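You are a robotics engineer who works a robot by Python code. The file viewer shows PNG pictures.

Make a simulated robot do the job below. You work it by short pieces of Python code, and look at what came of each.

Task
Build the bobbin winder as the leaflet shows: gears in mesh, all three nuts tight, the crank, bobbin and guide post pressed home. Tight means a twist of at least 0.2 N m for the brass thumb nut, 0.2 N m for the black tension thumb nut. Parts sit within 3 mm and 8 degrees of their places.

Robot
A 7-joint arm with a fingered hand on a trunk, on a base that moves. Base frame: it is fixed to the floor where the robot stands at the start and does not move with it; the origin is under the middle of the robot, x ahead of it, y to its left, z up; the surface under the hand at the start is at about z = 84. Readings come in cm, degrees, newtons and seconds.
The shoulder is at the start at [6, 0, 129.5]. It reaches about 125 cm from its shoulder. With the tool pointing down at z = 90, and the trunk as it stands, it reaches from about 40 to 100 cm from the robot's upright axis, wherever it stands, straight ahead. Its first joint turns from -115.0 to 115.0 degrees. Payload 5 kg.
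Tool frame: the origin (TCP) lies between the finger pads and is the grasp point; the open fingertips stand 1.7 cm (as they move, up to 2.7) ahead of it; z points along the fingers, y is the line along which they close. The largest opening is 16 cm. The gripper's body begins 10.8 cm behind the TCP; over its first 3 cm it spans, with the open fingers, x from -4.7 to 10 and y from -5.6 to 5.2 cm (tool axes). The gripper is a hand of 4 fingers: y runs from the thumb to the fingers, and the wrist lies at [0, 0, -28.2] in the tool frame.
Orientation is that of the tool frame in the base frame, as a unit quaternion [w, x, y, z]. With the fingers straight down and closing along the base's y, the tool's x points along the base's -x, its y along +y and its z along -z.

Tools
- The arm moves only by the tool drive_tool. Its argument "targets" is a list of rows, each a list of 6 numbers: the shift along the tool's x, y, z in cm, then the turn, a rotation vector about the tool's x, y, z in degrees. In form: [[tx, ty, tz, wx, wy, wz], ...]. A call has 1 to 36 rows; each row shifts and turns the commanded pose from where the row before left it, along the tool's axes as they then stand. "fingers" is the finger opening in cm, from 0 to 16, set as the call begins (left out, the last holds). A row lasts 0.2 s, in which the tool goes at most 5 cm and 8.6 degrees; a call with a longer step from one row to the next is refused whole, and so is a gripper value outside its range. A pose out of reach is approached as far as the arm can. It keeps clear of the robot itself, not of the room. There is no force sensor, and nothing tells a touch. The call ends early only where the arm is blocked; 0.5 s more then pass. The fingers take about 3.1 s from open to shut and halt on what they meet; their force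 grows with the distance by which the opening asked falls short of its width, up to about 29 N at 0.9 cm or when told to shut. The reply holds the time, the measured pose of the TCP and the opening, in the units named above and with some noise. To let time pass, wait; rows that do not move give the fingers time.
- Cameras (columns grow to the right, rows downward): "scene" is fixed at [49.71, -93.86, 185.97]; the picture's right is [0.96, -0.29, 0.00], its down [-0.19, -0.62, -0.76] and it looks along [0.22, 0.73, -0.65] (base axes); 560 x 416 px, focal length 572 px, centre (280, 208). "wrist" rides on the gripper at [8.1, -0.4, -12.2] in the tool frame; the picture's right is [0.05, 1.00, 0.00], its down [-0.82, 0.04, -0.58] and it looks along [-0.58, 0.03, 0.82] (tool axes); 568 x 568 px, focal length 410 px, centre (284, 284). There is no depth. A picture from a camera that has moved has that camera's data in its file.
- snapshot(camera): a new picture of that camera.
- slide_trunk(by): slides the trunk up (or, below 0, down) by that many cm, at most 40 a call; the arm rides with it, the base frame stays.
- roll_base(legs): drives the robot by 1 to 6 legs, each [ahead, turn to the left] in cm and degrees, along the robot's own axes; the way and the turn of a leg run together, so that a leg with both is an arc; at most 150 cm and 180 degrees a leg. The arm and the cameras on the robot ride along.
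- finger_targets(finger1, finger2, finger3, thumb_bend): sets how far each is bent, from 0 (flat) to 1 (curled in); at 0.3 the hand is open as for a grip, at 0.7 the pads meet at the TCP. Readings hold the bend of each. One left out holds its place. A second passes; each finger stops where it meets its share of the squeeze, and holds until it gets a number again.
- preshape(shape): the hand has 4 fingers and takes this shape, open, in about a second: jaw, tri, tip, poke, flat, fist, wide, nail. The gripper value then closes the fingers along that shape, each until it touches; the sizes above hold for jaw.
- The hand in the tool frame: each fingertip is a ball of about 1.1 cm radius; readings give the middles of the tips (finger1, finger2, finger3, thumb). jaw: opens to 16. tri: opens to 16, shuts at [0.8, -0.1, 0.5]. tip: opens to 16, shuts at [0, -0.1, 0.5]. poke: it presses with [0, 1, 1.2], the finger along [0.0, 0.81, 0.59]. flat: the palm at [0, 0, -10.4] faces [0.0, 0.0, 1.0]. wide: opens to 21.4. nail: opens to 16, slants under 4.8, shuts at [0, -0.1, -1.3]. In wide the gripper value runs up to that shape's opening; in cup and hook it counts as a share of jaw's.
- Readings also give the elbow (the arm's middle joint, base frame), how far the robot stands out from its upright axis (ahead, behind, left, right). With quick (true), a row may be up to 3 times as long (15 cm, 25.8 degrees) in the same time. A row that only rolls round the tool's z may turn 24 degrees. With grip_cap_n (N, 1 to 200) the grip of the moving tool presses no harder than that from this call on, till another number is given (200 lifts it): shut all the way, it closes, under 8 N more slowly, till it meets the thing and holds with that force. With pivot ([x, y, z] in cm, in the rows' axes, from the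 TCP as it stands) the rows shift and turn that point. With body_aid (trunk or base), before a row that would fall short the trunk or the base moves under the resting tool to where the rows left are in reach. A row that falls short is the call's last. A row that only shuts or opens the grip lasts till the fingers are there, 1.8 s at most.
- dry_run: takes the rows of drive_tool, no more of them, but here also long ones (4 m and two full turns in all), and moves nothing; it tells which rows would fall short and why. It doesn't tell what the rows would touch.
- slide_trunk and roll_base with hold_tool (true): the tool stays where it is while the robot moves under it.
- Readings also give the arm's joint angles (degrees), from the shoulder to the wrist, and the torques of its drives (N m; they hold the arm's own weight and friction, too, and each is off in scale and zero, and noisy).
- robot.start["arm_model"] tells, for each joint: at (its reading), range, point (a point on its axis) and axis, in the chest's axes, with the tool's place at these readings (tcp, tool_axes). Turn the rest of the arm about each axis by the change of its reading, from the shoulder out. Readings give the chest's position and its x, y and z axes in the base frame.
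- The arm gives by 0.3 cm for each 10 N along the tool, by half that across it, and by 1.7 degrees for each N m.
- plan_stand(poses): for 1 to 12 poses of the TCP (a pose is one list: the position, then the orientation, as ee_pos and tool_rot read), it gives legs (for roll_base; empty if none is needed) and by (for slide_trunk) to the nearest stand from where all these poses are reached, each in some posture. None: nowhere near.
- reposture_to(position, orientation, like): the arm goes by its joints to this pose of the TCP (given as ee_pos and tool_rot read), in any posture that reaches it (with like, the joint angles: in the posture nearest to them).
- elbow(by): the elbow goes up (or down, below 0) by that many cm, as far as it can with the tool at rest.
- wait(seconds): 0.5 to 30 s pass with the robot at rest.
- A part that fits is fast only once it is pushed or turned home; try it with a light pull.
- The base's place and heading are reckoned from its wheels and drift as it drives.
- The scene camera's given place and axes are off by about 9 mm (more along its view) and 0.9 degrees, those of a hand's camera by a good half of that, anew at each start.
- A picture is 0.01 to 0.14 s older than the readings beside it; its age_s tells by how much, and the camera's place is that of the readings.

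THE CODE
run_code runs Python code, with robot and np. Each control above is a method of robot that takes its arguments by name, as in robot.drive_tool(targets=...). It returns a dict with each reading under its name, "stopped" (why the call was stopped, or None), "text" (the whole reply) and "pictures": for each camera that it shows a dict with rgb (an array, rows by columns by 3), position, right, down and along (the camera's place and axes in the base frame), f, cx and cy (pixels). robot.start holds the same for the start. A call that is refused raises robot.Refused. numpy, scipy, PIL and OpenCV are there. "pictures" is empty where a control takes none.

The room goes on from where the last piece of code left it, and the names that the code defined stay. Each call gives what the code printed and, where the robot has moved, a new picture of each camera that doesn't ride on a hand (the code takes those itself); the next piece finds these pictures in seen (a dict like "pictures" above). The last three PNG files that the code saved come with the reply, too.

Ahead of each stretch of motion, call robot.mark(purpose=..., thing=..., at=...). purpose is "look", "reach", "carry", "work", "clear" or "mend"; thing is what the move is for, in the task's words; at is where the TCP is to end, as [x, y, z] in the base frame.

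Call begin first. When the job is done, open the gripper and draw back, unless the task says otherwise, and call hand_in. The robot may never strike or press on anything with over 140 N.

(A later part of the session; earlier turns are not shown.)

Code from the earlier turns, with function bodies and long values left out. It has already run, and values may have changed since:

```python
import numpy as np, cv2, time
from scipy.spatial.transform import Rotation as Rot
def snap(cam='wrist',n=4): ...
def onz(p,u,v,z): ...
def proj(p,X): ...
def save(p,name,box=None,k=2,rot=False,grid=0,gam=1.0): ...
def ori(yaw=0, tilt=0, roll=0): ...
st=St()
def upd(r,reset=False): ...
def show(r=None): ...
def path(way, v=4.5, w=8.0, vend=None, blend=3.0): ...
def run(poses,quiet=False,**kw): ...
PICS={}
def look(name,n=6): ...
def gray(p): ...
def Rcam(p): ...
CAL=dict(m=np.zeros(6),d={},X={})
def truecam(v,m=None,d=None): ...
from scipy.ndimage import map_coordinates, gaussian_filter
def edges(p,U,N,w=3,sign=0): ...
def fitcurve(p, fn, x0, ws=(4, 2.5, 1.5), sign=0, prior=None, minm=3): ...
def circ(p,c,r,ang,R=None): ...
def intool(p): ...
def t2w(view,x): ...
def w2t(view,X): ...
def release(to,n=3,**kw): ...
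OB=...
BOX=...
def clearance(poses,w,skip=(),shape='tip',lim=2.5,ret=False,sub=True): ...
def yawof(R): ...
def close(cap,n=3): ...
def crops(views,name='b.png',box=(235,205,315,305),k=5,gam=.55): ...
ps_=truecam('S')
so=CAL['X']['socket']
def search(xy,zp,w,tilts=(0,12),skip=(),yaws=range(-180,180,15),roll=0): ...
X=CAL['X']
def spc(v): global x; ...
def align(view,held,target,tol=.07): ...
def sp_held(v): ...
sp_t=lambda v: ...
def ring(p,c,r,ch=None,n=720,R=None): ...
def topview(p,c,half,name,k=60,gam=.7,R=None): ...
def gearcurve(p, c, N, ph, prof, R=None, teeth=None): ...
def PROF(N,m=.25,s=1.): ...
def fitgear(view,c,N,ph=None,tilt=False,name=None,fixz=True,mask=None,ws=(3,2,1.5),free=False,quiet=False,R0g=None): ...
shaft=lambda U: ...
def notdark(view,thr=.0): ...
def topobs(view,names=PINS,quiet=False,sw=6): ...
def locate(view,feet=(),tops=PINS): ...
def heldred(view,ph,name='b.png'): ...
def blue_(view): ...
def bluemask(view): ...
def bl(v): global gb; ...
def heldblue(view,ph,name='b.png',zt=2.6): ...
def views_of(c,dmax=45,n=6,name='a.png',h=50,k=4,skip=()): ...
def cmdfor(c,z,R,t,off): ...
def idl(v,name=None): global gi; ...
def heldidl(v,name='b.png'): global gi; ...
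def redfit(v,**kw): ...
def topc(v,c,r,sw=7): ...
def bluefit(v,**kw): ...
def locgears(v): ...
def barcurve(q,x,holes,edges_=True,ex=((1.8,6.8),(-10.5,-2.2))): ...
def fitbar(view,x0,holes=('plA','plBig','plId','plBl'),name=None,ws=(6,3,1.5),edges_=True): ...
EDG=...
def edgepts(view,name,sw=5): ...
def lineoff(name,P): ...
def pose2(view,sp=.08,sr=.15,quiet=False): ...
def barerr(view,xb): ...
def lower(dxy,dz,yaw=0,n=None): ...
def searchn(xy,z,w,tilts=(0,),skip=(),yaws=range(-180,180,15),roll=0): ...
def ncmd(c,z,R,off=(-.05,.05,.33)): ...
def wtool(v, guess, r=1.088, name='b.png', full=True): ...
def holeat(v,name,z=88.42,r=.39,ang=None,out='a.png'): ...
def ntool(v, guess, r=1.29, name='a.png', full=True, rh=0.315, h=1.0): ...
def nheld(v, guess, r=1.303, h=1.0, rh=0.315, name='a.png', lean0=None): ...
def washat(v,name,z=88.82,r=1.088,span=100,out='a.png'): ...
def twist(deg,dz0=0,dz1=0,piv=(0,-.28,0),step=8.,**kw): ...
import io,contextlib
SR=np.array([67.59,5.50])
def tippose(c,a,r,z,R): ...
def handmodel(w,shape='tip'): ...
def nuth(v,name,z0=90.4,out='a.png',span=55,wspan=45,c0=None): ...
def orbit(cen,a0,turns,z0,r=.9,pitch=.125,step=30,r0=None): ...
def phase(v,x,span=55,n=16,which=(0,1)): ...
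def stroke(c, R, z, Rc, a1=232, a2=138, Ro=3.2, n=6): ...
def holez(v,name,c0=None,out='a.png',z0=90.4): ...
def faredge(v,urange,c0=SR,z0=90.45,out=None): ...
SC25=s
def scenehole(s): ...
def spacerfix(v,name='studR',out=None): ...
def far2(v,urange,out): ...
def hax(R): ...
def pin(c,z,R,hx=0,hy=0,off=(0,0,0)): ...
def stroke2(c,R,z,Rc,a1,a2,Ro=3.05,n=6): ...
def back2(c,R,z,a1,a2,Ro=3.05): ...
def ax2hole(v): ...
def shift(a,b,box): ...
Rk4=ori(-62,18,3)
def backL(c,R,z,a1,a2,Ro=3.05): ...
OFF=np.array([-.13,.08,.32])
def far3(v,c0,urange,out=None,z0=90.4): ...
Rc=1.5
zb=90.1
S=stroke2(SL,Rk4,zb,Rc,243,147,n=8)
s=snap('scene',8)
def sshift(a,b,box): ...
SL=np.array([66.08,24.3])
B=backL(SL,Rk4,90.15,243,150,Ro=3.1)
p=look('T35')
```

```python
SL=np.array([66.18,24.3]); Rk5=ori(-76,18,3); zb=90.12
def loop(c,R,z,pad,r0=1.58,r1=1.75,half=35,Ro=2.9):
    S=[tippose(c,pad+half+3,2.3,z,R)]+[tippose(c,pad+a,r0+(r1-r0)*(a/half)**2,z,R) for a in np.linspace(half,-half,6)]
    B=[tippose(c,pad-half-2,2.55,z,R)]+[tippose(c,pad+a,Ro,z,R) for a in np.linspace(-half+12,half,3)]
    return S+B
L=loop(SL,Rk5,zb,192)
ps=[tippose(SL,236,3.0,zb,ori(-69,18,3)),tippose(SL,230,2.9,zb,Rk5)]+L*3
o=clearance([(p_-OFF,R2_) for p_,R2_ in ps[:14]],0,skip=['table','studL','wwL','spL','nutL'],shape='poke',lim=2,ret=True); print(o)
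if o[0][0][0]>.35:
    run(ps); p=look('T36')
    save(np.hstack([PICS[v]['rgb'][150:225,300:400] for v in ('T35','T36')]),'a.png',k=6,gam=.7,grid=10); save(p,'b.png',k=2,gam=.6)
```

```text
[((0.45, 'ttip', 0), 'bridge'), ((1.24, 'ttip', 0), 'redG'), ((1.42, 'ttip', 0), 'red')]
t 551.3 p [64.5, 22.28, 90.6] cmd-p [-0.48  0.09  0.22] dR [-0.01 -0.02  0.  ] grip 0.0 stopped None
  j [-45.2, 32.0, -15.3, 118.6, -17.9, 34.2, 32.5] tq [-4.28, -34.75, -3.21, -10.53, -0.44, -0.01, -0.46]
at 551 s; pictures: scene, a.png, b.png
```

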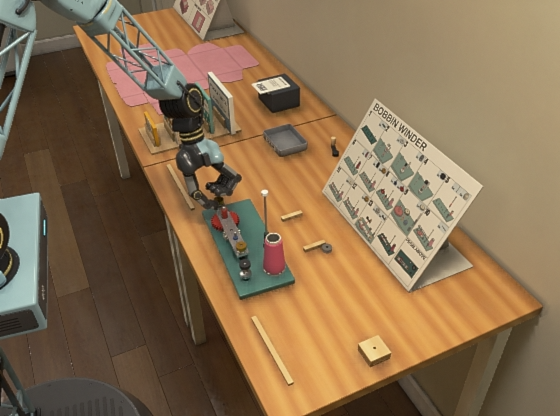

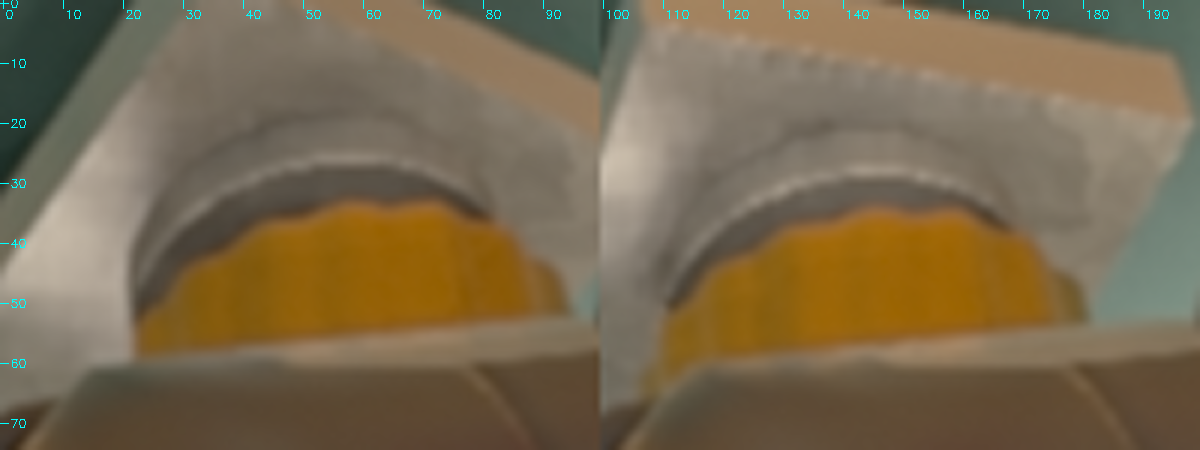

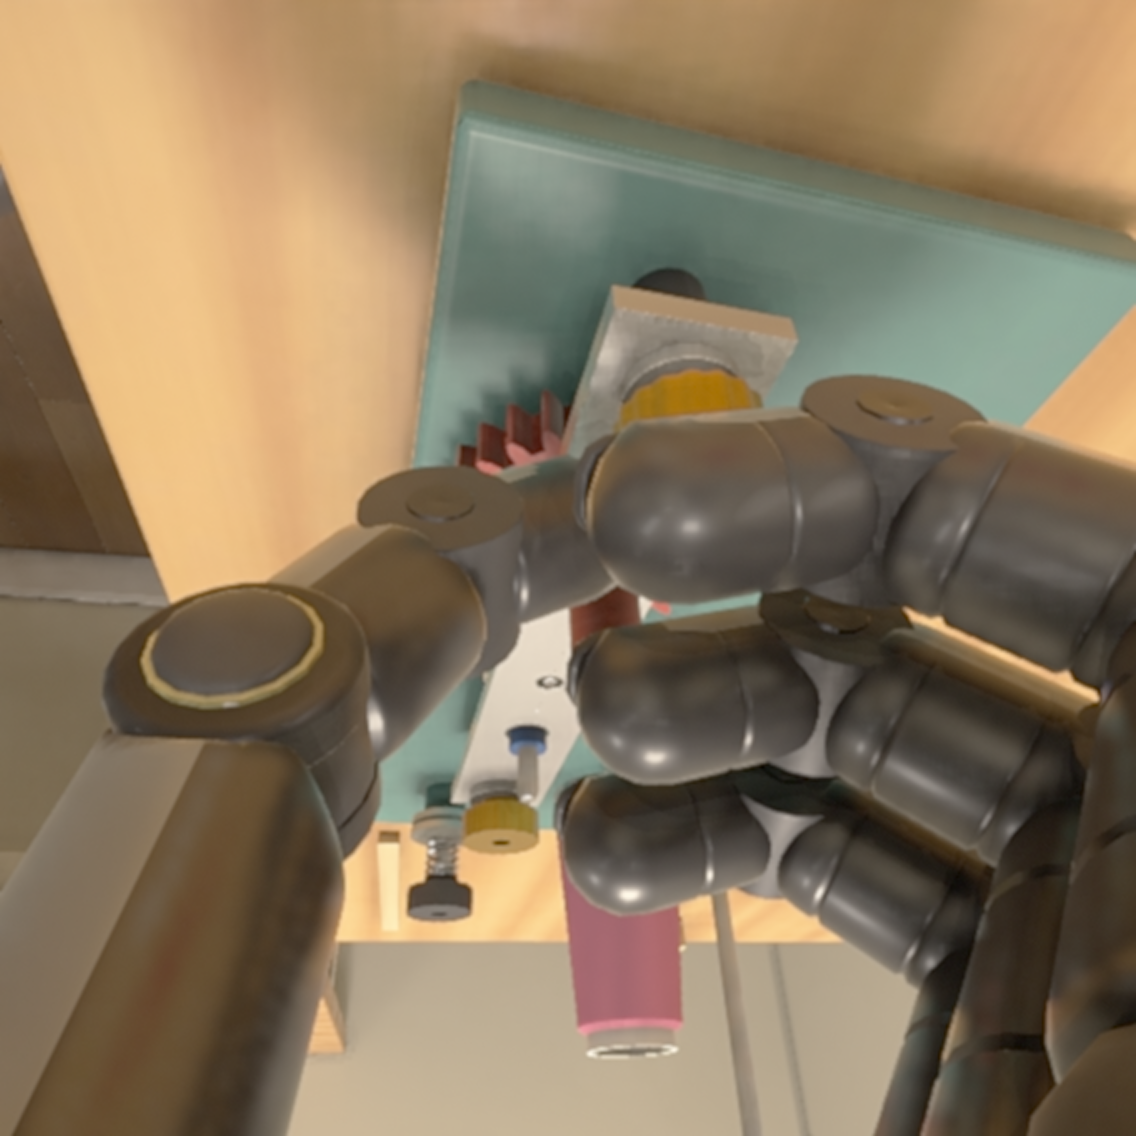

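```python
save(np.hstack([PICS['T36']['rgb'][360:470,195:285],PICS['T7']['rgb'][400:510,420:510]]),'a.png',k=7,gam=.7,grid=10)
crops(['T1','T5','T7','T9'],'b.png',box=(0,0,568,568),k=1,gam=.7) if False else None
```

```text
at 551 s; pictures: a.png
```

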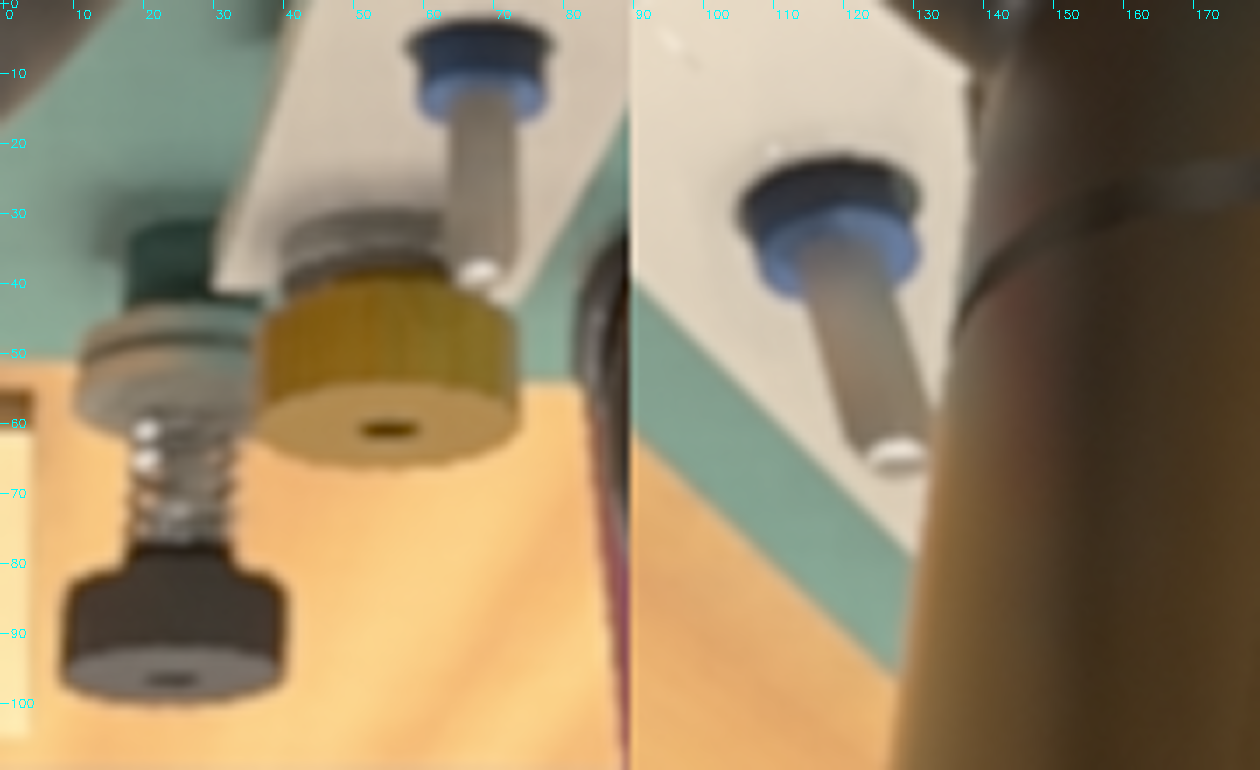

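```python
s=snap('scene',10)
feat={'cBL':((238,194,256,206),X['cBL']),'knob':((258,186,271,198),np.r_[so[:2],103.2]),'cone':((263,229,284,246),np.array([74.2,-.15,95.75])),'tnut':((237,257,252,270),np.array([66.9,-1.44,90.9])),'cBR':((284,272,300,288),X['cBR']),'cFR':((234,288,252,303),X['cFR'])}
A=[];b=[]
for n,(bx,P) in feat.items():
    try: d,cc=sshift(SC25,s,bx)
    except Exception: print(n,'x'); continue
    J=np.array([(proj(ps_,P+e*.1)-proj(ps_,P))/.1 for e in np.eye(3)[:2]]).T; m=np.linalg.solve(J,d); print(n,d,cc,np.round(m,2))
    if cc>.9: A+=[[1,0,-(P[1]-10)],[0,1,P[0]-70]]; b+=list(m)
sol=np.linalg.lstsq(np.array(A),np.array(b),rcond=None)[0]; print(sol[:2],np.degrees(sol[2]))
mv=lambda P:np.array([sol[0]-sol[2]*(P[1]-10),sol[1]+sol[2]*(P[0]-70)])
print('studL',mv(X['studLf']),'studR',mv(X['studRf']))
print(EDG)
```

```text
cBL [1.89 0.03] 0.805 [ 0.5  -0.18]
knob [ 0.83 -0.03] 0.985 [ 0.19 -0.05]
cone [ 0.21 -0.04] 0.943 [ 0.05 -0.  ]
tnut [ 0.17 -0.5 ] 0.974 [0.08 0.14]
cBR [0.02 0.23] 0.952 [-0.02 -0.07]
cFR [-0.17 -0.3 ] 0.887 [-0.02  0.1 ]
[0.24 0.06] -1.0063389782350463
studL [0.5  0.14] studR [0.17 0.11]
{'front': (array([61.17, 26.29, 85.72]), array([64.24, -6.3 , 85.72])), 'back': (array([74.98, 27.6 , 85.72]), array([78.03, -5.  , 85.72])), 'left': (array([61.27, 26.42, 85.72]), array([74.84, 27.68, 85.72]))}
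at 551 s; pictures: none, as the robot has not moved
```

```python
def moveplate(dx,dy,th):
    global SR,SL
    c,s_=np.cos(np.radians(th)),np.sin(np.radians(th)); M=np.array([[c,-s_],[s_,c]]); f=lambda P:M@(np.array(P[:2],float)-[70,10])+[70+dx,10+dy]
    for n in ['ax1','ax2','ax3','cBL','cBR','cFL','cFR','conepin','socket','studL','studR','tstud','boss','studRf','ax3f','ax2f','ax1f','studLf','studRt','ax3t','ax2t','ax1t','studLt','bluec','redc']: X[n]=np.r_[f(X[n]),X[n][2]]
    for n in list(OB):
        if n not in ('handle','hub','bobbin'): OB[n]=(*f(OB[n]),*OB[n][2:])
    for n in ('plate','bridge'): c0,h,a,zt=BOX[n]; BOX[n]=(list(f(c0)),h,a+th,zt)
    for n in EDG: EDG[n]=tuple(np.r_[f(P),P[2]] for P in EDG[n])
    so[:2]=f(so)
    SR=X['studRf'][:2]+[0,.03]; SL=X['studLf'][:2].copy()
so=np.array(so,float); print(so, X is CAL['X'])
moveplate(.2,.04,-.95)
for v in ('T35','T36'):
    CAL['d'].pop(v,None); pose2(v); CAL['d'].pop(v,None); pose2(v,sp=.3)
print(SL,SR)
def gap(v,c0,out=None,z0=90.35):
    p=truecam(v); a0=np.degrees(np.arctan2(*(p['position'][:2]-c0)[::-1])); g=gaussian_filter(gray(p),.6); im=p['rgb']; ye=gaussian_filter(im[...,0]-im[...,2],.6)
    A=a0+np.arange(-35,36,2.); U,N=circ(p,np.r_[c0,88.82],1.07,A); ts=np.arange(-6,6.01,.1)
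    pr=np.array([map_coordinates(g,[(U+t*N)[:,1],(U+t*N)[:,0]],order=1).mean() for t in ts]); pr=pr-gaussian_filter(pr,20); tw=ts[np.argmax(pr[15:-15])+15]
    zs=np.arange(z0-.7,z0+.7,.005); U0=circ(p,np.r_[c0,88.82],1.07,A)[0]
    pr=np.array([(lambda Uu,Nn:map_coordinates(ye,[(Uu+tw*Nn)[:,1],(Uu+tw*Nn)[:,0]],order=1).mean())(*circ(p,np.r_[c0,z-1],1.303,A)) for z in zs]); z=zs[np.argmax(np.gradient(pr))]
    print(v,'washer off',round(tw,1),'nut top',round(z,3)); return z
for v in ('T35','T36'): gap(v,SL)
gap('T31',np.array([65.84,24.26]),z0=90.5); gap('T21',np.array([67.59,5.5]),z0=90.5); gap('T36',SR,z0=90.2)
```

```text
[74.5   7.63 87.42] True
pose2 T35 [-0.03 -0.   -0.01  0.01  0.01 -0.06] {'front': 19, 'back': 3, 'left': 0} cost 0.4 tcp [64.68 21.67 90.54]
pose2 T35 [-0.03 -0.   -0.01  0.01  0.   -0.06] {'front': 19, 'back': 3, 'left': 0} cost 0.4 tcp [64.68 21.67 90.54]
pose2 T36 [-0.02 -0.    0.03 -0.   -0.01  0.05] {'front': 20, 'back': 9, 'left': 0} cost 1.6 tcp [64.4  22.4  90.59]
pose2 T36 [-0.02 -0.    0.03 -0.01 -0.    0.05] {'front': 20, 'back': 9, 'left': 0} cost 1.5 tcp [64.4  22.4  90.59]
[66.28 24.37] [67.71  5.58]
T35 washer off 1.8 nut top 90.49
T36 washer off 2.8 nut top 90.455
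T31 washer off 4.2 nut top 90.66
T21 washer off -0.0 nut top 90.61
T36 washer off 1.0 nut top 90.285
at 551 s; pictures: none, as the robot has not moved
```

```python
OB['nutL']=(*SL,1.32,90.35)
search(SL,89.8,3.2,tilts=(0,),skip=['nutL','studL','wwL','spL'],yaws=range(-150,-20,10))
Rt=ori(-42,0,0); OFF=np.array([-.15,.1,.3])
hi=pin(SL,93.9,Rt,off=OFF)
ps=path([(st.cp+[-.2,-.1,2.6],ori(-68,14,2)),hi],v=2.5,blend=1.5)
o=clearance([(p_-OFF,R2_) for p_,R2_ in ps],0,skip=['table','studL','wwL','spL'],shape='poke',lim=2,ret=True); print(o)
for w in (3,8,16): clearance([(hi[0]-OFF,Rt)],w,skip=['table'],shape='tip',lim=3)
```

```text
tilt 0 -150:0.2(bridg) -140:0.2(bridg) -130:0.3(bridg) -120:0.3(bridg) -110:0.4(bridg) -100:0.5(bridg) -90:0.6(bridg) -80:0.6(bridg) -70:0.5(bridg) -60:0.4(bridg) -50:0.3(bridg) -40:0.3(bridg) -30:0.2(bridg)
[((0.68, 'ttip', 0), 'nutL'), ((1.55, 'ttip', 0), 'bridge')]
clear 1 [('nutL', 2.63, 'ttip', 0), ('red', 2.67, 'ttip', 0)]
clear 1 [('red', 2.79, 'ttip', 0)]
clear 1 []
at 551 s; pictures: none, as the robot has not moved
```

```python
robot.mark(purpose='reach',thing='brass thumb nut',at=[float(v) for v in pin(SL,89.8,Rt)[0]])
run(ps,quiet=True)
r=robot.preshape(shape='tip'); upd(r)
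tg=pin(SL,90.6,Rt,off=OFF)[0]
n=13; f=(1-np.cos(np.linspace(0,np.pi,n+1)[1:]))/2
run([(st.cp+(tg-st.cp)*t,Rt) for t in f],fingers=3.3,grip_cap_n=14); print(st.r['fingertips'])
p=look('T37'); x=ntool('T37',w2t('T37',np.r_[SL,90.35]),r=1.303); pose2('T37'); save(p,'b.png',k=2,gam=.7)
```

```text
t 559.7 p [66.62, 24.45, 91.07] cmd-p [-0.41  0.11  0.33] dR [ 0.07 -0.15  0.2 ] grip 3.25 stopped None
  j [-18.7, 31.1, 7.4, 115.2, -6.7, 34.3, -17.3] tq [-3.67, -36.11, 2.6, -11.23, 0.0, -0.36, -0.54]
[[3.05, 12.45, -1.51], [0.0, 2.71, 0.61], [-3.01, 12.54, -1.54], [-0.02, -2.88, 0.44]]
nut T37 tool [ 0.04 -0.25  0.78] res 0.35 world [66.33 24.24 90.51]
pose2 T37 [-0.01 -0.   -0.16  0.    0.05  0.01] {'front': 29, 'back': 55, 'left': 0} cost 2.1 tcp [66.52 24.39 91.14]
at 560 s; pictures: scene, a.png, b.png
```

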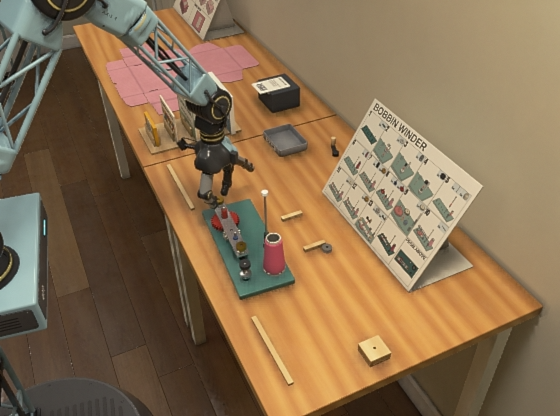

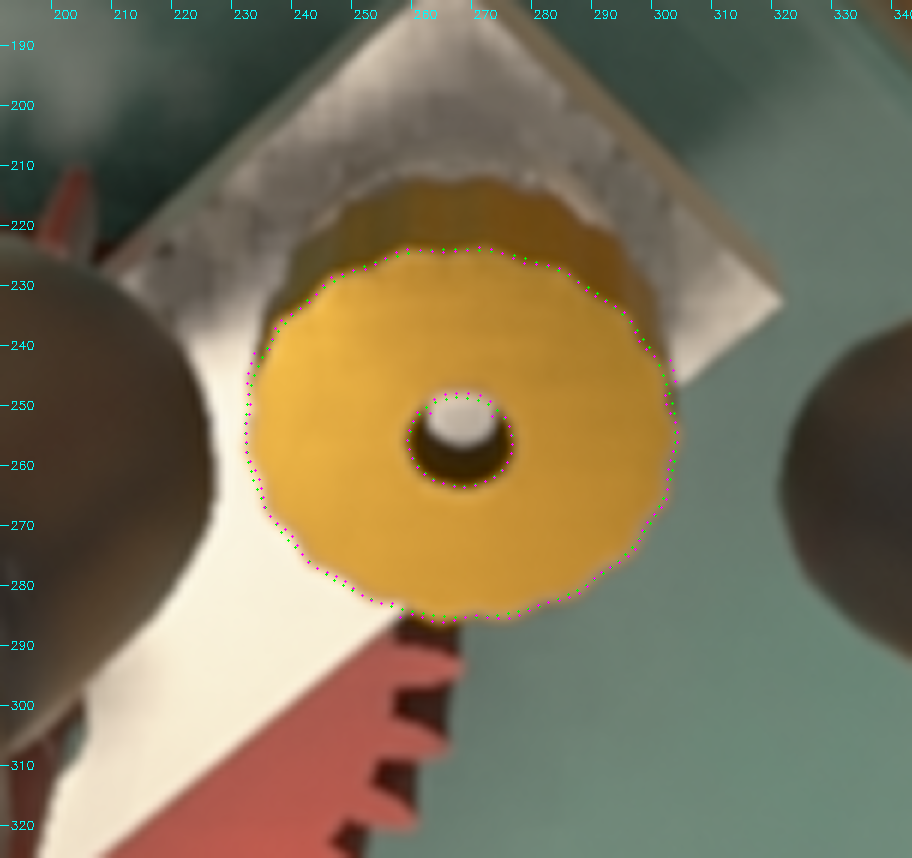

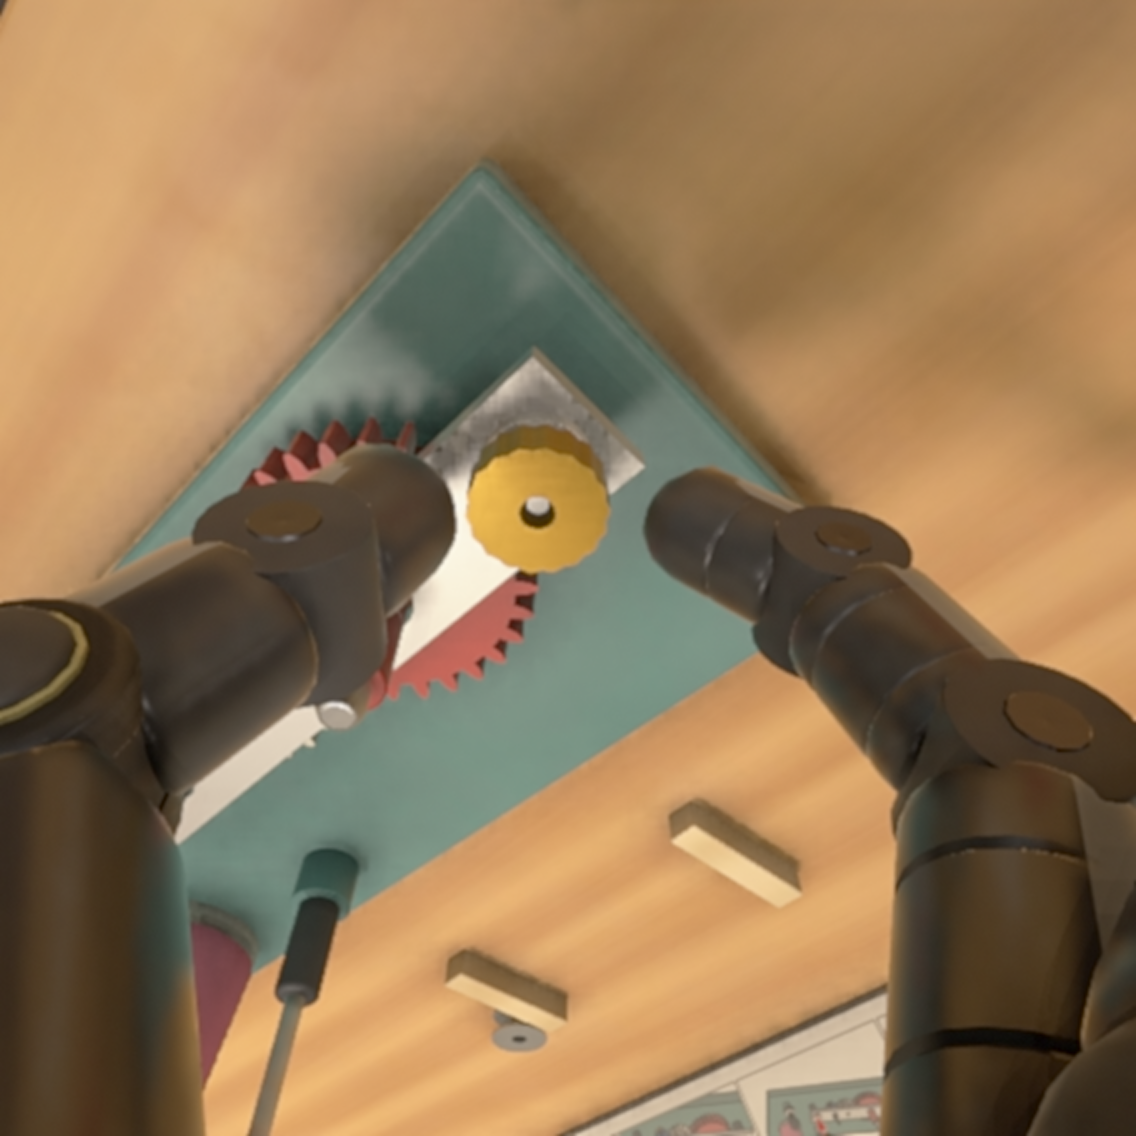

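```python
def studdepth(v,top):
    q=intool(PICS[v]); Rl=(Rcam(truecam(v))*Rcam(q).inv()).inv(); dn=Rl.apply([0,0,-1.]); a0=np.degrees(np.arctan2(*Rl.inv().apply([-1,0,0])[1::-1]))
    xh,E,res=fitcurve(q,lambda x:circ(q,np.r_[x,top[2]],.315,a0+np.arange(-100,101,8),Rl),top[:2],ws=(2,1.5),sign=0); c=np.r_[xh,top[2]]
    g=gaussian_filter(gray(q),.6); ds=np.arange(.02,.6,.004)
    pr=np.array([(lambda U:map_coordinates(g,[U[:,1],U[:,0]],order=1).mean())(circ(q,c+dn*d,.21,a0+np.arange(-40,41,8),Rl)[0]) for d in ds]); return ds[np.argmax(np.gradient(pr))]
print('depth',studdepth('T37',x))
d=st.cR.apply([.04,-.18,0]); lower(d[:2]*.7,-.76)
p=look('T38'); x=ntool('T38',[0,-.07,0],r=1.303); print('depth',studdepth('T38',x))
```

```text
depth 0.316
t 560.8 p [66.38, 24.3, 90.47] cmd-p [-0.28  0.18  0.17] dR [ 0.02 -0.26  0.2 ] grip 3.25 stopped None
  j [-18.7, 31.7, 7.3, 115.5, -6.9, 33.4, -17.2] tq [-3.36, -36.23, 2.4, -11.08, 0.02, -0.36, -0.6]
nut T38 tool [ 0.   -0.11  0.05] res 0.35 world [66.22 24.23 90.37]
depth 0.332
at 561 s; pictures: scene, a.png
```

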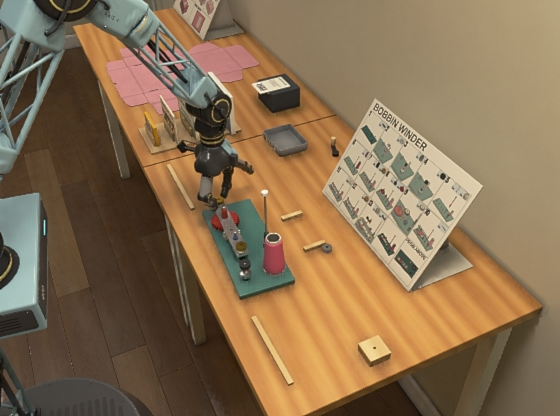

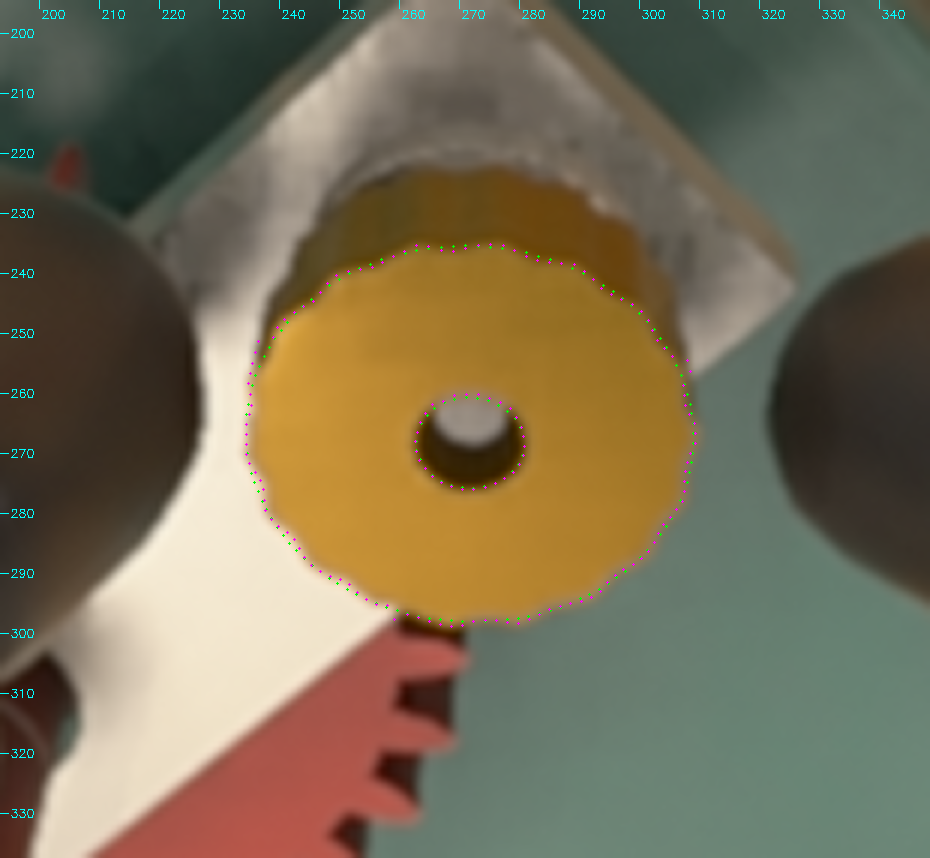

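```python
robot.mark(purpose='work',thing='brass thumb nut',at=[66.3,24.3,90.3])
def turnposes(p0,R0_,deg,dz,piv=(0,-.1,0),step=22):
    c=p0+R0_.apply(piv); n=int(np.ceil(abs(deg)/step-1e-6))+1; wt=np.ones(n); wt[0]=wt[-1]=.5; f=np.cumsum(wt)/wt.sum(); ps=[]
    for t in f:
        D=Rot.from_euler('z',-deg*t,degrees=True); ps.append((c+D.apply(p0-c)+[0,0,dz*t],D*R0_))
    return ps
def gripturn(deg,cap=14,dz=-.03,wait=3):
    return run([(st.cp.copy(),st.cR)]*wait+turnposes(st.cp,st.cR,deg,dz,step=24),fingers=0,grip_cap_n=cap)
def nutinfo(v,guess=(0,-.1,0),name=None,full=False):
    with contextlib.redirect_stdout(io.StringIO()): x=ntool(v,list(guess),r=1.303,name=name,full=full)
    q=intool(PICS[v]); Rl=(Rcam(truecam(v))*Rcam(q).inv()).inv(); a0=np.degrees(np.arctan2(*Rl.inv().apply([1,0,0])[1::-1]))
    U,N=circ(q,x,1.303,a0+np.r_[np.arange(-52,53,1.5),180+np.arange(-52,53,1.5)],Rl); E,m=edges(q,U,N,2.)
    pw=truecam(v); c=t2w(v,x); P=np.array([onz(pw,u,v_,c[2]) for u,v_ in E])-c; a=np.arctan2(P[:,1],P[:,0]); rr=np.hypot(P[:,0],P[:,1])
    k=np.linalg.lstsq(np.c_[np.cos(16*a),np.sin(16*a),np.ones_like(a),np.cos(a),np.sin(a)],rr,rcond=None)[0]; ph=np.degrees(np.arctan2(k[1],k[0]))/16
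    yw=yawof(PICS[v]['tR']); print(v,'top',np.round(x,2),'depth',round(studdepth(v,x),3),'phase world',round(ph%22.5,1),'in hand',round((ph-yw)%22.5,1),'amp',round(np.hypot(k[0],k[1]),3),'yaw',round(yw,1)); return x
nutinfo('T38')
gripturn(95); print(st.r['fingertips'])
look('T39'); x=nutinfo('T39',name='a.png')
```

```text
T38 top [ 0.02 -0.11  0.01] depth 0.332 phase world 20.2 in hand 17.4 amp 0.012 yaw -42.2
t 563.2 p [66.34, 24.09, 90.29] cmd-p [-0.24  0.24  0.32] dR [ 0.13 -0.32  0.18] grip 2.14 stopped None
  j [-38.0, 32.5, -16.7, 115.5, 15.9, 34.3, 57.7] tq [-1.9, -37.43, -3.82, -10.63, -0.41, -0.05, -0.49]
[[2.98, 9.63, 0.37], [-0.05, 1.88, 0.57], [-3.0, 9.66, 0.42], [0.13, -2.35, 0.35]]
T39 top [ 0.06 -0.1  -0.07] depth 0.324 phase world 0.6 in hand 2.7 amp 0.016 yaw -137.2
at 563 s; pictures: scene, a.png
```

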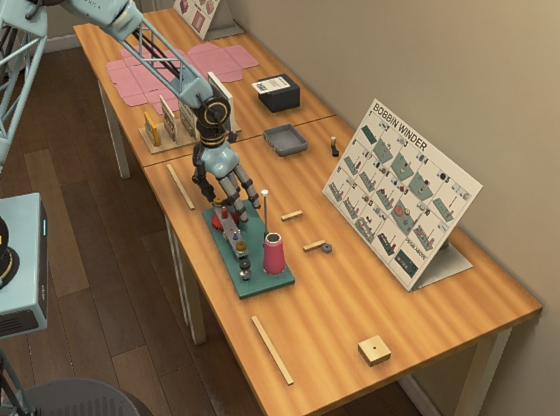

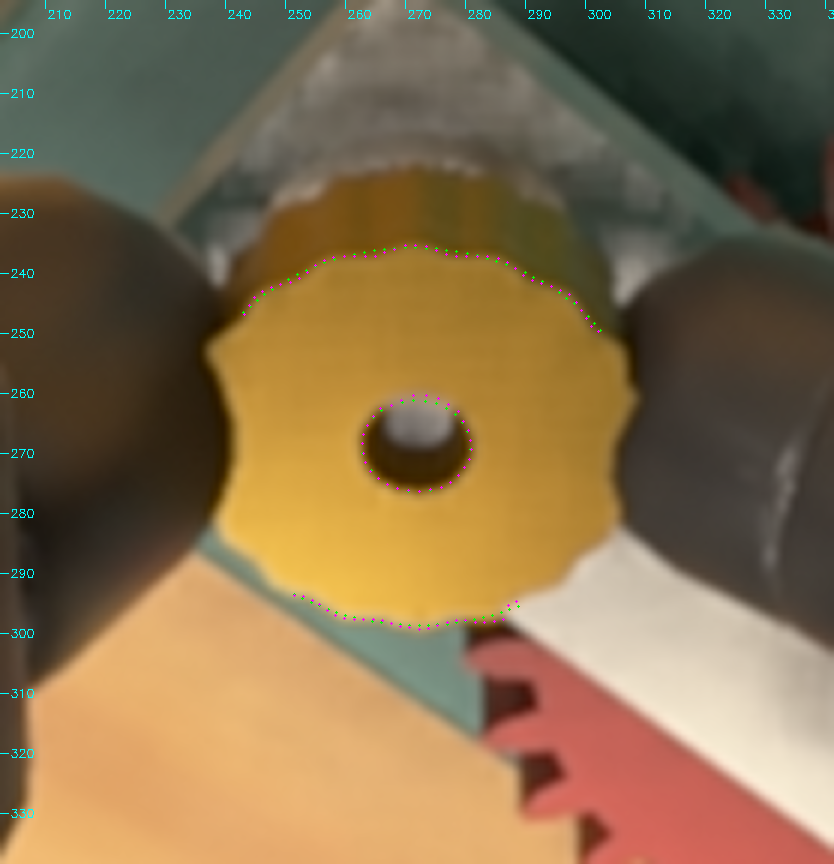

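```python
CL=st.cp+st.cR.apply([0,-.1,0])
def openback(deg,c=None,w=3.1,wait=2,dz=0):
    ps=turnposes(st.cp,st.cR,-deg,dz,step=24)
    if c is not None:
        d=np.r_[c[:2],0]; ps=[(p_+d*min(1,(i+1)/len(ps)),R_) for i,(p_,R_) in enumerate(ps)]
    return run([(st.cp.copy(),st.cR)]*wait+ps,fingers=w,quiet=True)
openback(95); look('T40',4); x=nutinfo('T40',full=True)
close(20,1); show(); look('T41',4); nutinfo('T41')
run(turnposes(st.cp,st.cR,95,-.03,step=24)); look('T42',4); x=nutinfo('T42',name='a.png'); crops(['T38','T40','T41','T42'],box=(255,252,290,285),k=8,gam=.8)
```

```text
T40 top [ 0.03 -0.09  0.02] depth 0.316 phase world 11.6 in hand 8.5 amp 0.016 yaw -41.8
t 567.3 p [66.36, 24.42, 90.29] cmd-p [-0.26  0.06  0.32] dR [ 0.26  0.02 -0.16] grip 2.12 stopped None
  j [-18.3, 31.8, 7.8, 115.5, -7.8, 33.3, -16.6] tq [-3.57, -38.13, 3.65, -11.69, 0.0, -0.52, -0.6]
T41 top [ 0.08 -0.09 -0.12] depth 0.312 phase world 15.6 in hand 12.5 amp 0.014 yaw -41.8
t 568.9 p [66.43, 24.31, 90.31] cmd-p [-0.33  0.02  0.27] dR [ 0.15 -0.06  0.44] grip 2.03 stopped None
  j [-37.7, 32.5, -16.1, 115.6, 15.3, 34.0, 58.6] tq [-3.05, -38.32, -3.4, -13.77, -0.25, -1.28, -0.45]
T42 top [ 0.07 -0.09 -0.13] depth 0.288 phase world 13.7 in hand 16.2 amp 0.01 yaw -137.4
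at 569 s; pictures: scene, a.png, b.png
```

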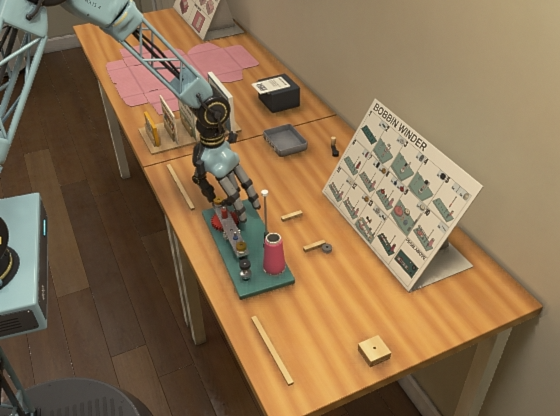

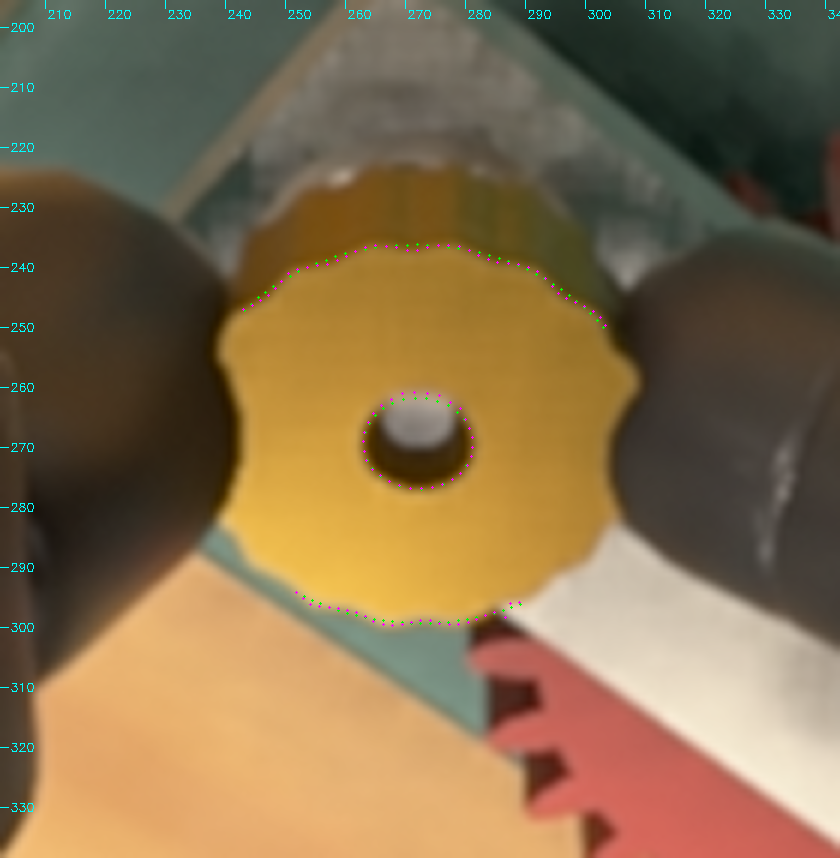

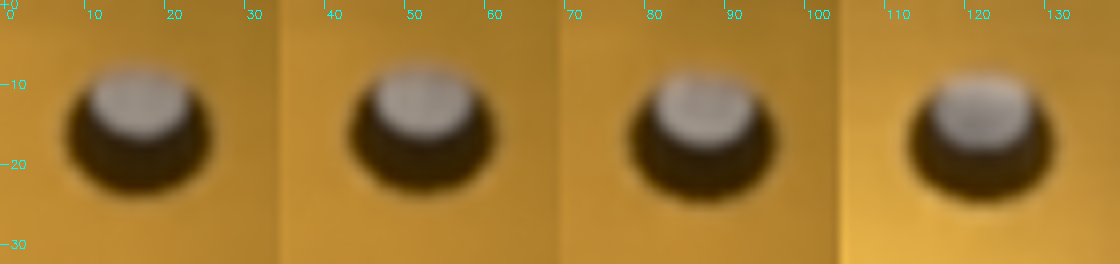

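```python
print(list(robot.snapshot(camera='wrist').keys()))
def cycle(i,cap=20,deg=95):
    release(3.2,1)
    run(turnposes(st.cp,st.cR,-deg,0,step=24),quiet=True)
    close(cap,1); look(f'T{i}a',3); nutinfo(f'T{i}a')
    run(turnposes(st.cp,st.cR,deg,-.025,step=24)); look(f'T{i}b',3); x=nutinfo(f'T{i}b')
    return st.r['joint torques'][6],x
for i in (43,44,45):
    tq,x=cycle(i)
    if tq>-.33 or abs(x[0])>.2: break
crops([f'T{j}b' for j in range(43,i+1)],box=(225,215,320,310),k=4,gam=.8)
```

```text
['stopped', 'text', 'taken', 'pictures']
T43a top [ 0.05 -0.06 -0.11] depth 0.28 phase world 5.7 in hand 2.7 amp 0.01 yaw -41.9
t 575.0 p [66.39, 24.25, 90.24] cmd-p [-0.29  0.08  0.31] dR [-0.08  0.21  0.44] grip 2.01 stopped None
  j [-37.8, 32.4, -16.3, 115.9, 15.9, 33.4, 58.0] tq [-3.47, -37.05, -2.27, -11.92, -0.08, -0.72, -0.68]
T43b top [ 0.06 -0.06 -0.11] depth 0.252 phase world 1.6 in hand 4.0 amp 0.013 yaw -137.4
T44a top [ 0.03 -0.09 -0.14] depth 0.244 phase world 15.8 in hand 13.0 amp 0.016 yaw -42.2
t 580.9 p [66.39, 24.18, 90.24] cmd-p [-0.29  0.15  0.29] dR [ 0.04 -0.11  0.18] grip 2.13 stopped None
  j [-37.8, 32.5, -16.4, 115.7, 16.0, 33.9, 57.6] tq [-3.55, -36.52, -3.47, -11.5, -0.33, -0.08, -0.55]
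T44b top [ 0.06 -0.1  -0.15] depth 0.232 phase world 15.9 in hand 18.1 amp 0.011 yaw -137.2
T45a top [ 0.04 -0.1  -0.07] depth 0.228 phase world 5.0 in hand 2.0 amp 0.008 yaw -41.9
t 586.5 p [66.38, 24.32, 90.16] cmd-p [-0.28  0.01  0.34] dR [0.06 0.15 0.18] grip 2.0 stopped None
  j [-37.6, 32.4, -15.9, 115.9, 15.4, 33.5, 58.3] tq [-3.52, -35.45, -2.92, -11.47, -0.12, -0.57, -0.67]
T45b top [ 0.06 -0.05 -0.12] depth 0.208 phase world 4.5 in hand 6.7 amp 0.014 yaw -137.2
at 586 s; pictures: scene, b.png
```

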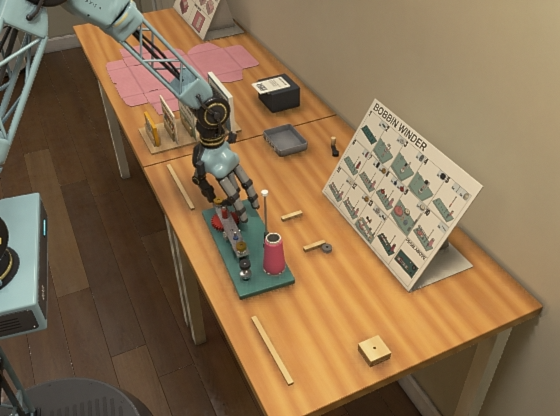

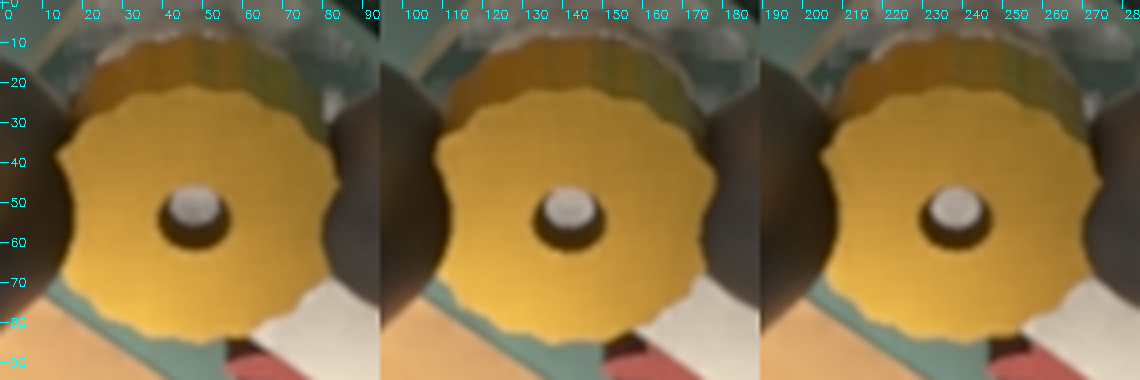

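```python
for i in (46,47):
    tq,x=cycle(i)
    if tq>-.4 or abs(x[0])>.2: break
crops([f'T{j}{k}' for j in range(46,i+1) for k in 'ab'],box=(225,215,320,310),k=3,gam=.8)
```

```text
T46a top [-0.22 -0.08 -0.13] depth 0.208 phase world 16.2 in hand 13.8 amp 0.013 yaw -42.6
t 592.5 p [66.35, 24.12, 90.15] cmd-p [-0.25  0.21  0.33] dR [ 0.26 -0.02  0.44] grip 2.15 stopped None
  j [-38.4, 32.7, -16.8, 115.6, 16.0, 33.9, 58.0] tq [-0.47, -36.49, -4.44, -9.38, -0.91, 0.22, -0.49]
T46b top [-0.06 -0.04 -0.15] depth 0.18 phase world 20.4 in hand 0.3 amp 0.016 yaw -137.4
T47a top [-0.05 -0.06 -0.1 ] depth 0.176 phase world 8.9 in hand 5.8 amp 0.011 yaw -41.9
t 598.6 p [66.53, 24.21, 90.21] cmd-p [-0.43  0.12  0.24] dR [-0.15  0.06  0.29] grip 2.13 stopped None
  j [-37.4, 32.5, -15.9, 115.7, 15.6, 33.6, 58.1] tq [-2.53, -35.83, -3.71, -10.32, -0.35, -0.08, -0.47]
T47b top [-0.   -0.09 -0.14] depth 0.16 phase world 11.5 in hand 13.8 amp 0.011 yaw -137.3
at 599 s; pictures: scene, b.png
```

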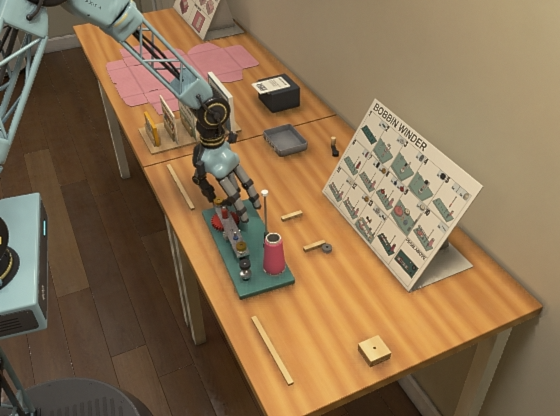

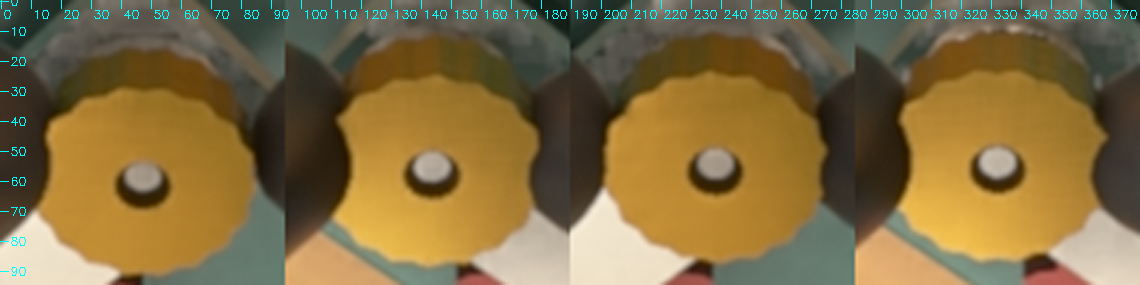

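```python
def cycle(i,cap=20,deg=92,dzb=0):
    release(3.2,1)
    run(turnposes(st.cp,st.cR,-deg,dzb,step=24),quiet=True)
    close(cap,1); look(f'T{i}a',3); nutinfo(f'T{i}a')
    run(turnposes(st.cp,st.cR,deg,0,step=24)); look(f'T{i}b',3); x=nutinfo(f'T{i}b')
    return st.r['joint torques'][6],x
for v,g in (('N17',[.06,0,-.09]),('N9',[.07,0,.03])): nutinfo(v,g)
for v in ('T27','T28','T29','T30'):
    with contextlib.redirect_stdout(io.StringIO()): P=holez(v,'',c0=np.array([67.59,5.5]),out=None,z0=90.2)
    print(v,studdepth(v,w2t(v,P)))
i=48; tq,x=cycle(i,dzb=.04)
if tq<-.38: i=49; tq,x=cycle(i)
crops([f'T{j}{k}' for j in range(48,i+1) for k in 'ab'],box=(225,215,320,310),k=3,gam=.8)
```

```text
N17 top [ 0.04 -0.01 -0.08] depth 0.12 phase world 0.2 in hand 12.5 amp 0.012 yaw 77.7
N9 top [ 0.08 -0.02  0.01] depth 0.424 phase world 1.5 in hand 21.4 amp 0.014 yaw 115.1
T27 0.30800000000000005
T28 0.28
T29 0.24
T30 0.248
T48a top [ 0.04 -0.1  -0.01] depth 0.16 phase world 0.5 in hand 0.5 amp 0.015 yaw -45.0
t 604.4 p [66.3, 24.24, 90.16] cmd-p [-0.2   0.09  0.33] dR [0.   0.   0.18] grip 1.83 stopped None
  j [-37.7, 32.5, -16.2, 115.7, 15.7, 33.7, 57.8] tq [-3.46, -37.2, -1.63, -12.67, 0.17, -0.48, -0.49]
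T48b top [ 0.03 -0.08 -0.05] depth 0.144 phase world 7.5 in hand 9.7 amp 0.01 yaw -137.2
T49a top [-0.05 -0.09 -0.03] depth 0.144 phase world 18.8 in hand 18.9 amp 0.015 yaw -45.2
t 610.3 p [66.26, 24.1, 90.21] cmd-p [-0.16  0.23  0.28] dR [ 0.23 -0.28  0.29] grip 1.91 stopped None
  j [-38.3, 32.6, -17.0, 115.7, 16.1, 34.2, 57.7] tq [-4.05, -35.92, -2.71, -14.48, 0.04, -1.35, -0.58]
T49b top [ 0.24 -0.09 -0.02] depth 0.124 phase world 1.6 in hand 3.9 amp 0.015 yaw -137.3
at 610 s; pictures: scene, b.png
```

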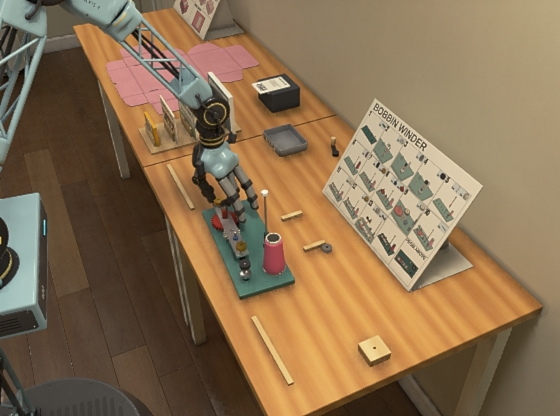

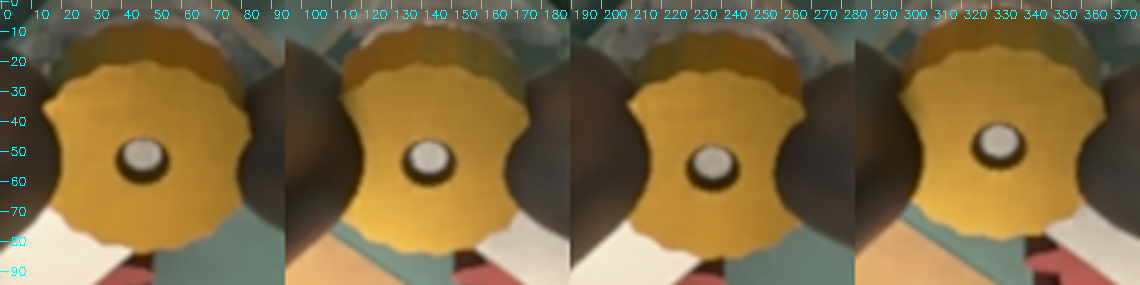

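```python
release(3.2,1)
ps=turnposes(st.cp,st.cR,-74,0,step=24); run(ps,quiet=True)
look('T50',4); x=nutinfo('T50',full=True); print(st.p, st.cp-st.p)
d=st.cR.apply([x[0],x[1]+.08,0])*.6; lower(d[:2],-.2)
look('T51',4); x=nutinfo('T51',(0,-.08,-.25),full=True,name='a.png')
```

```text
T50 top [ 0.04 -0.02  0.01] depth 0.116 phase world 14.8 in hand 10.1 amp 0.013 yaw -62.8
[66.37 24.31 90.21] [-0.25  0.14  0.28]
t 613.8 p [66.38, 24.39, 90.11] cmd-p [-0.24  0.1   0.18] dR [0.22 0.14 0.09] grip 3.21 stopped None
  j [-23.0, 31.7, 2.1, 115.7, -2.5, 32.7, -0.1] tq [-3.15, -37.21, 1.79, -10.92, -0.04, -0.18, -0.55]
T51 top [ 0.02 -0.05 -0.12] depth 0.112 phase world 14.7 in hand 10.3 amp 0.014 yaw -63.1
at 614 s; pictures: scene, a.png
```

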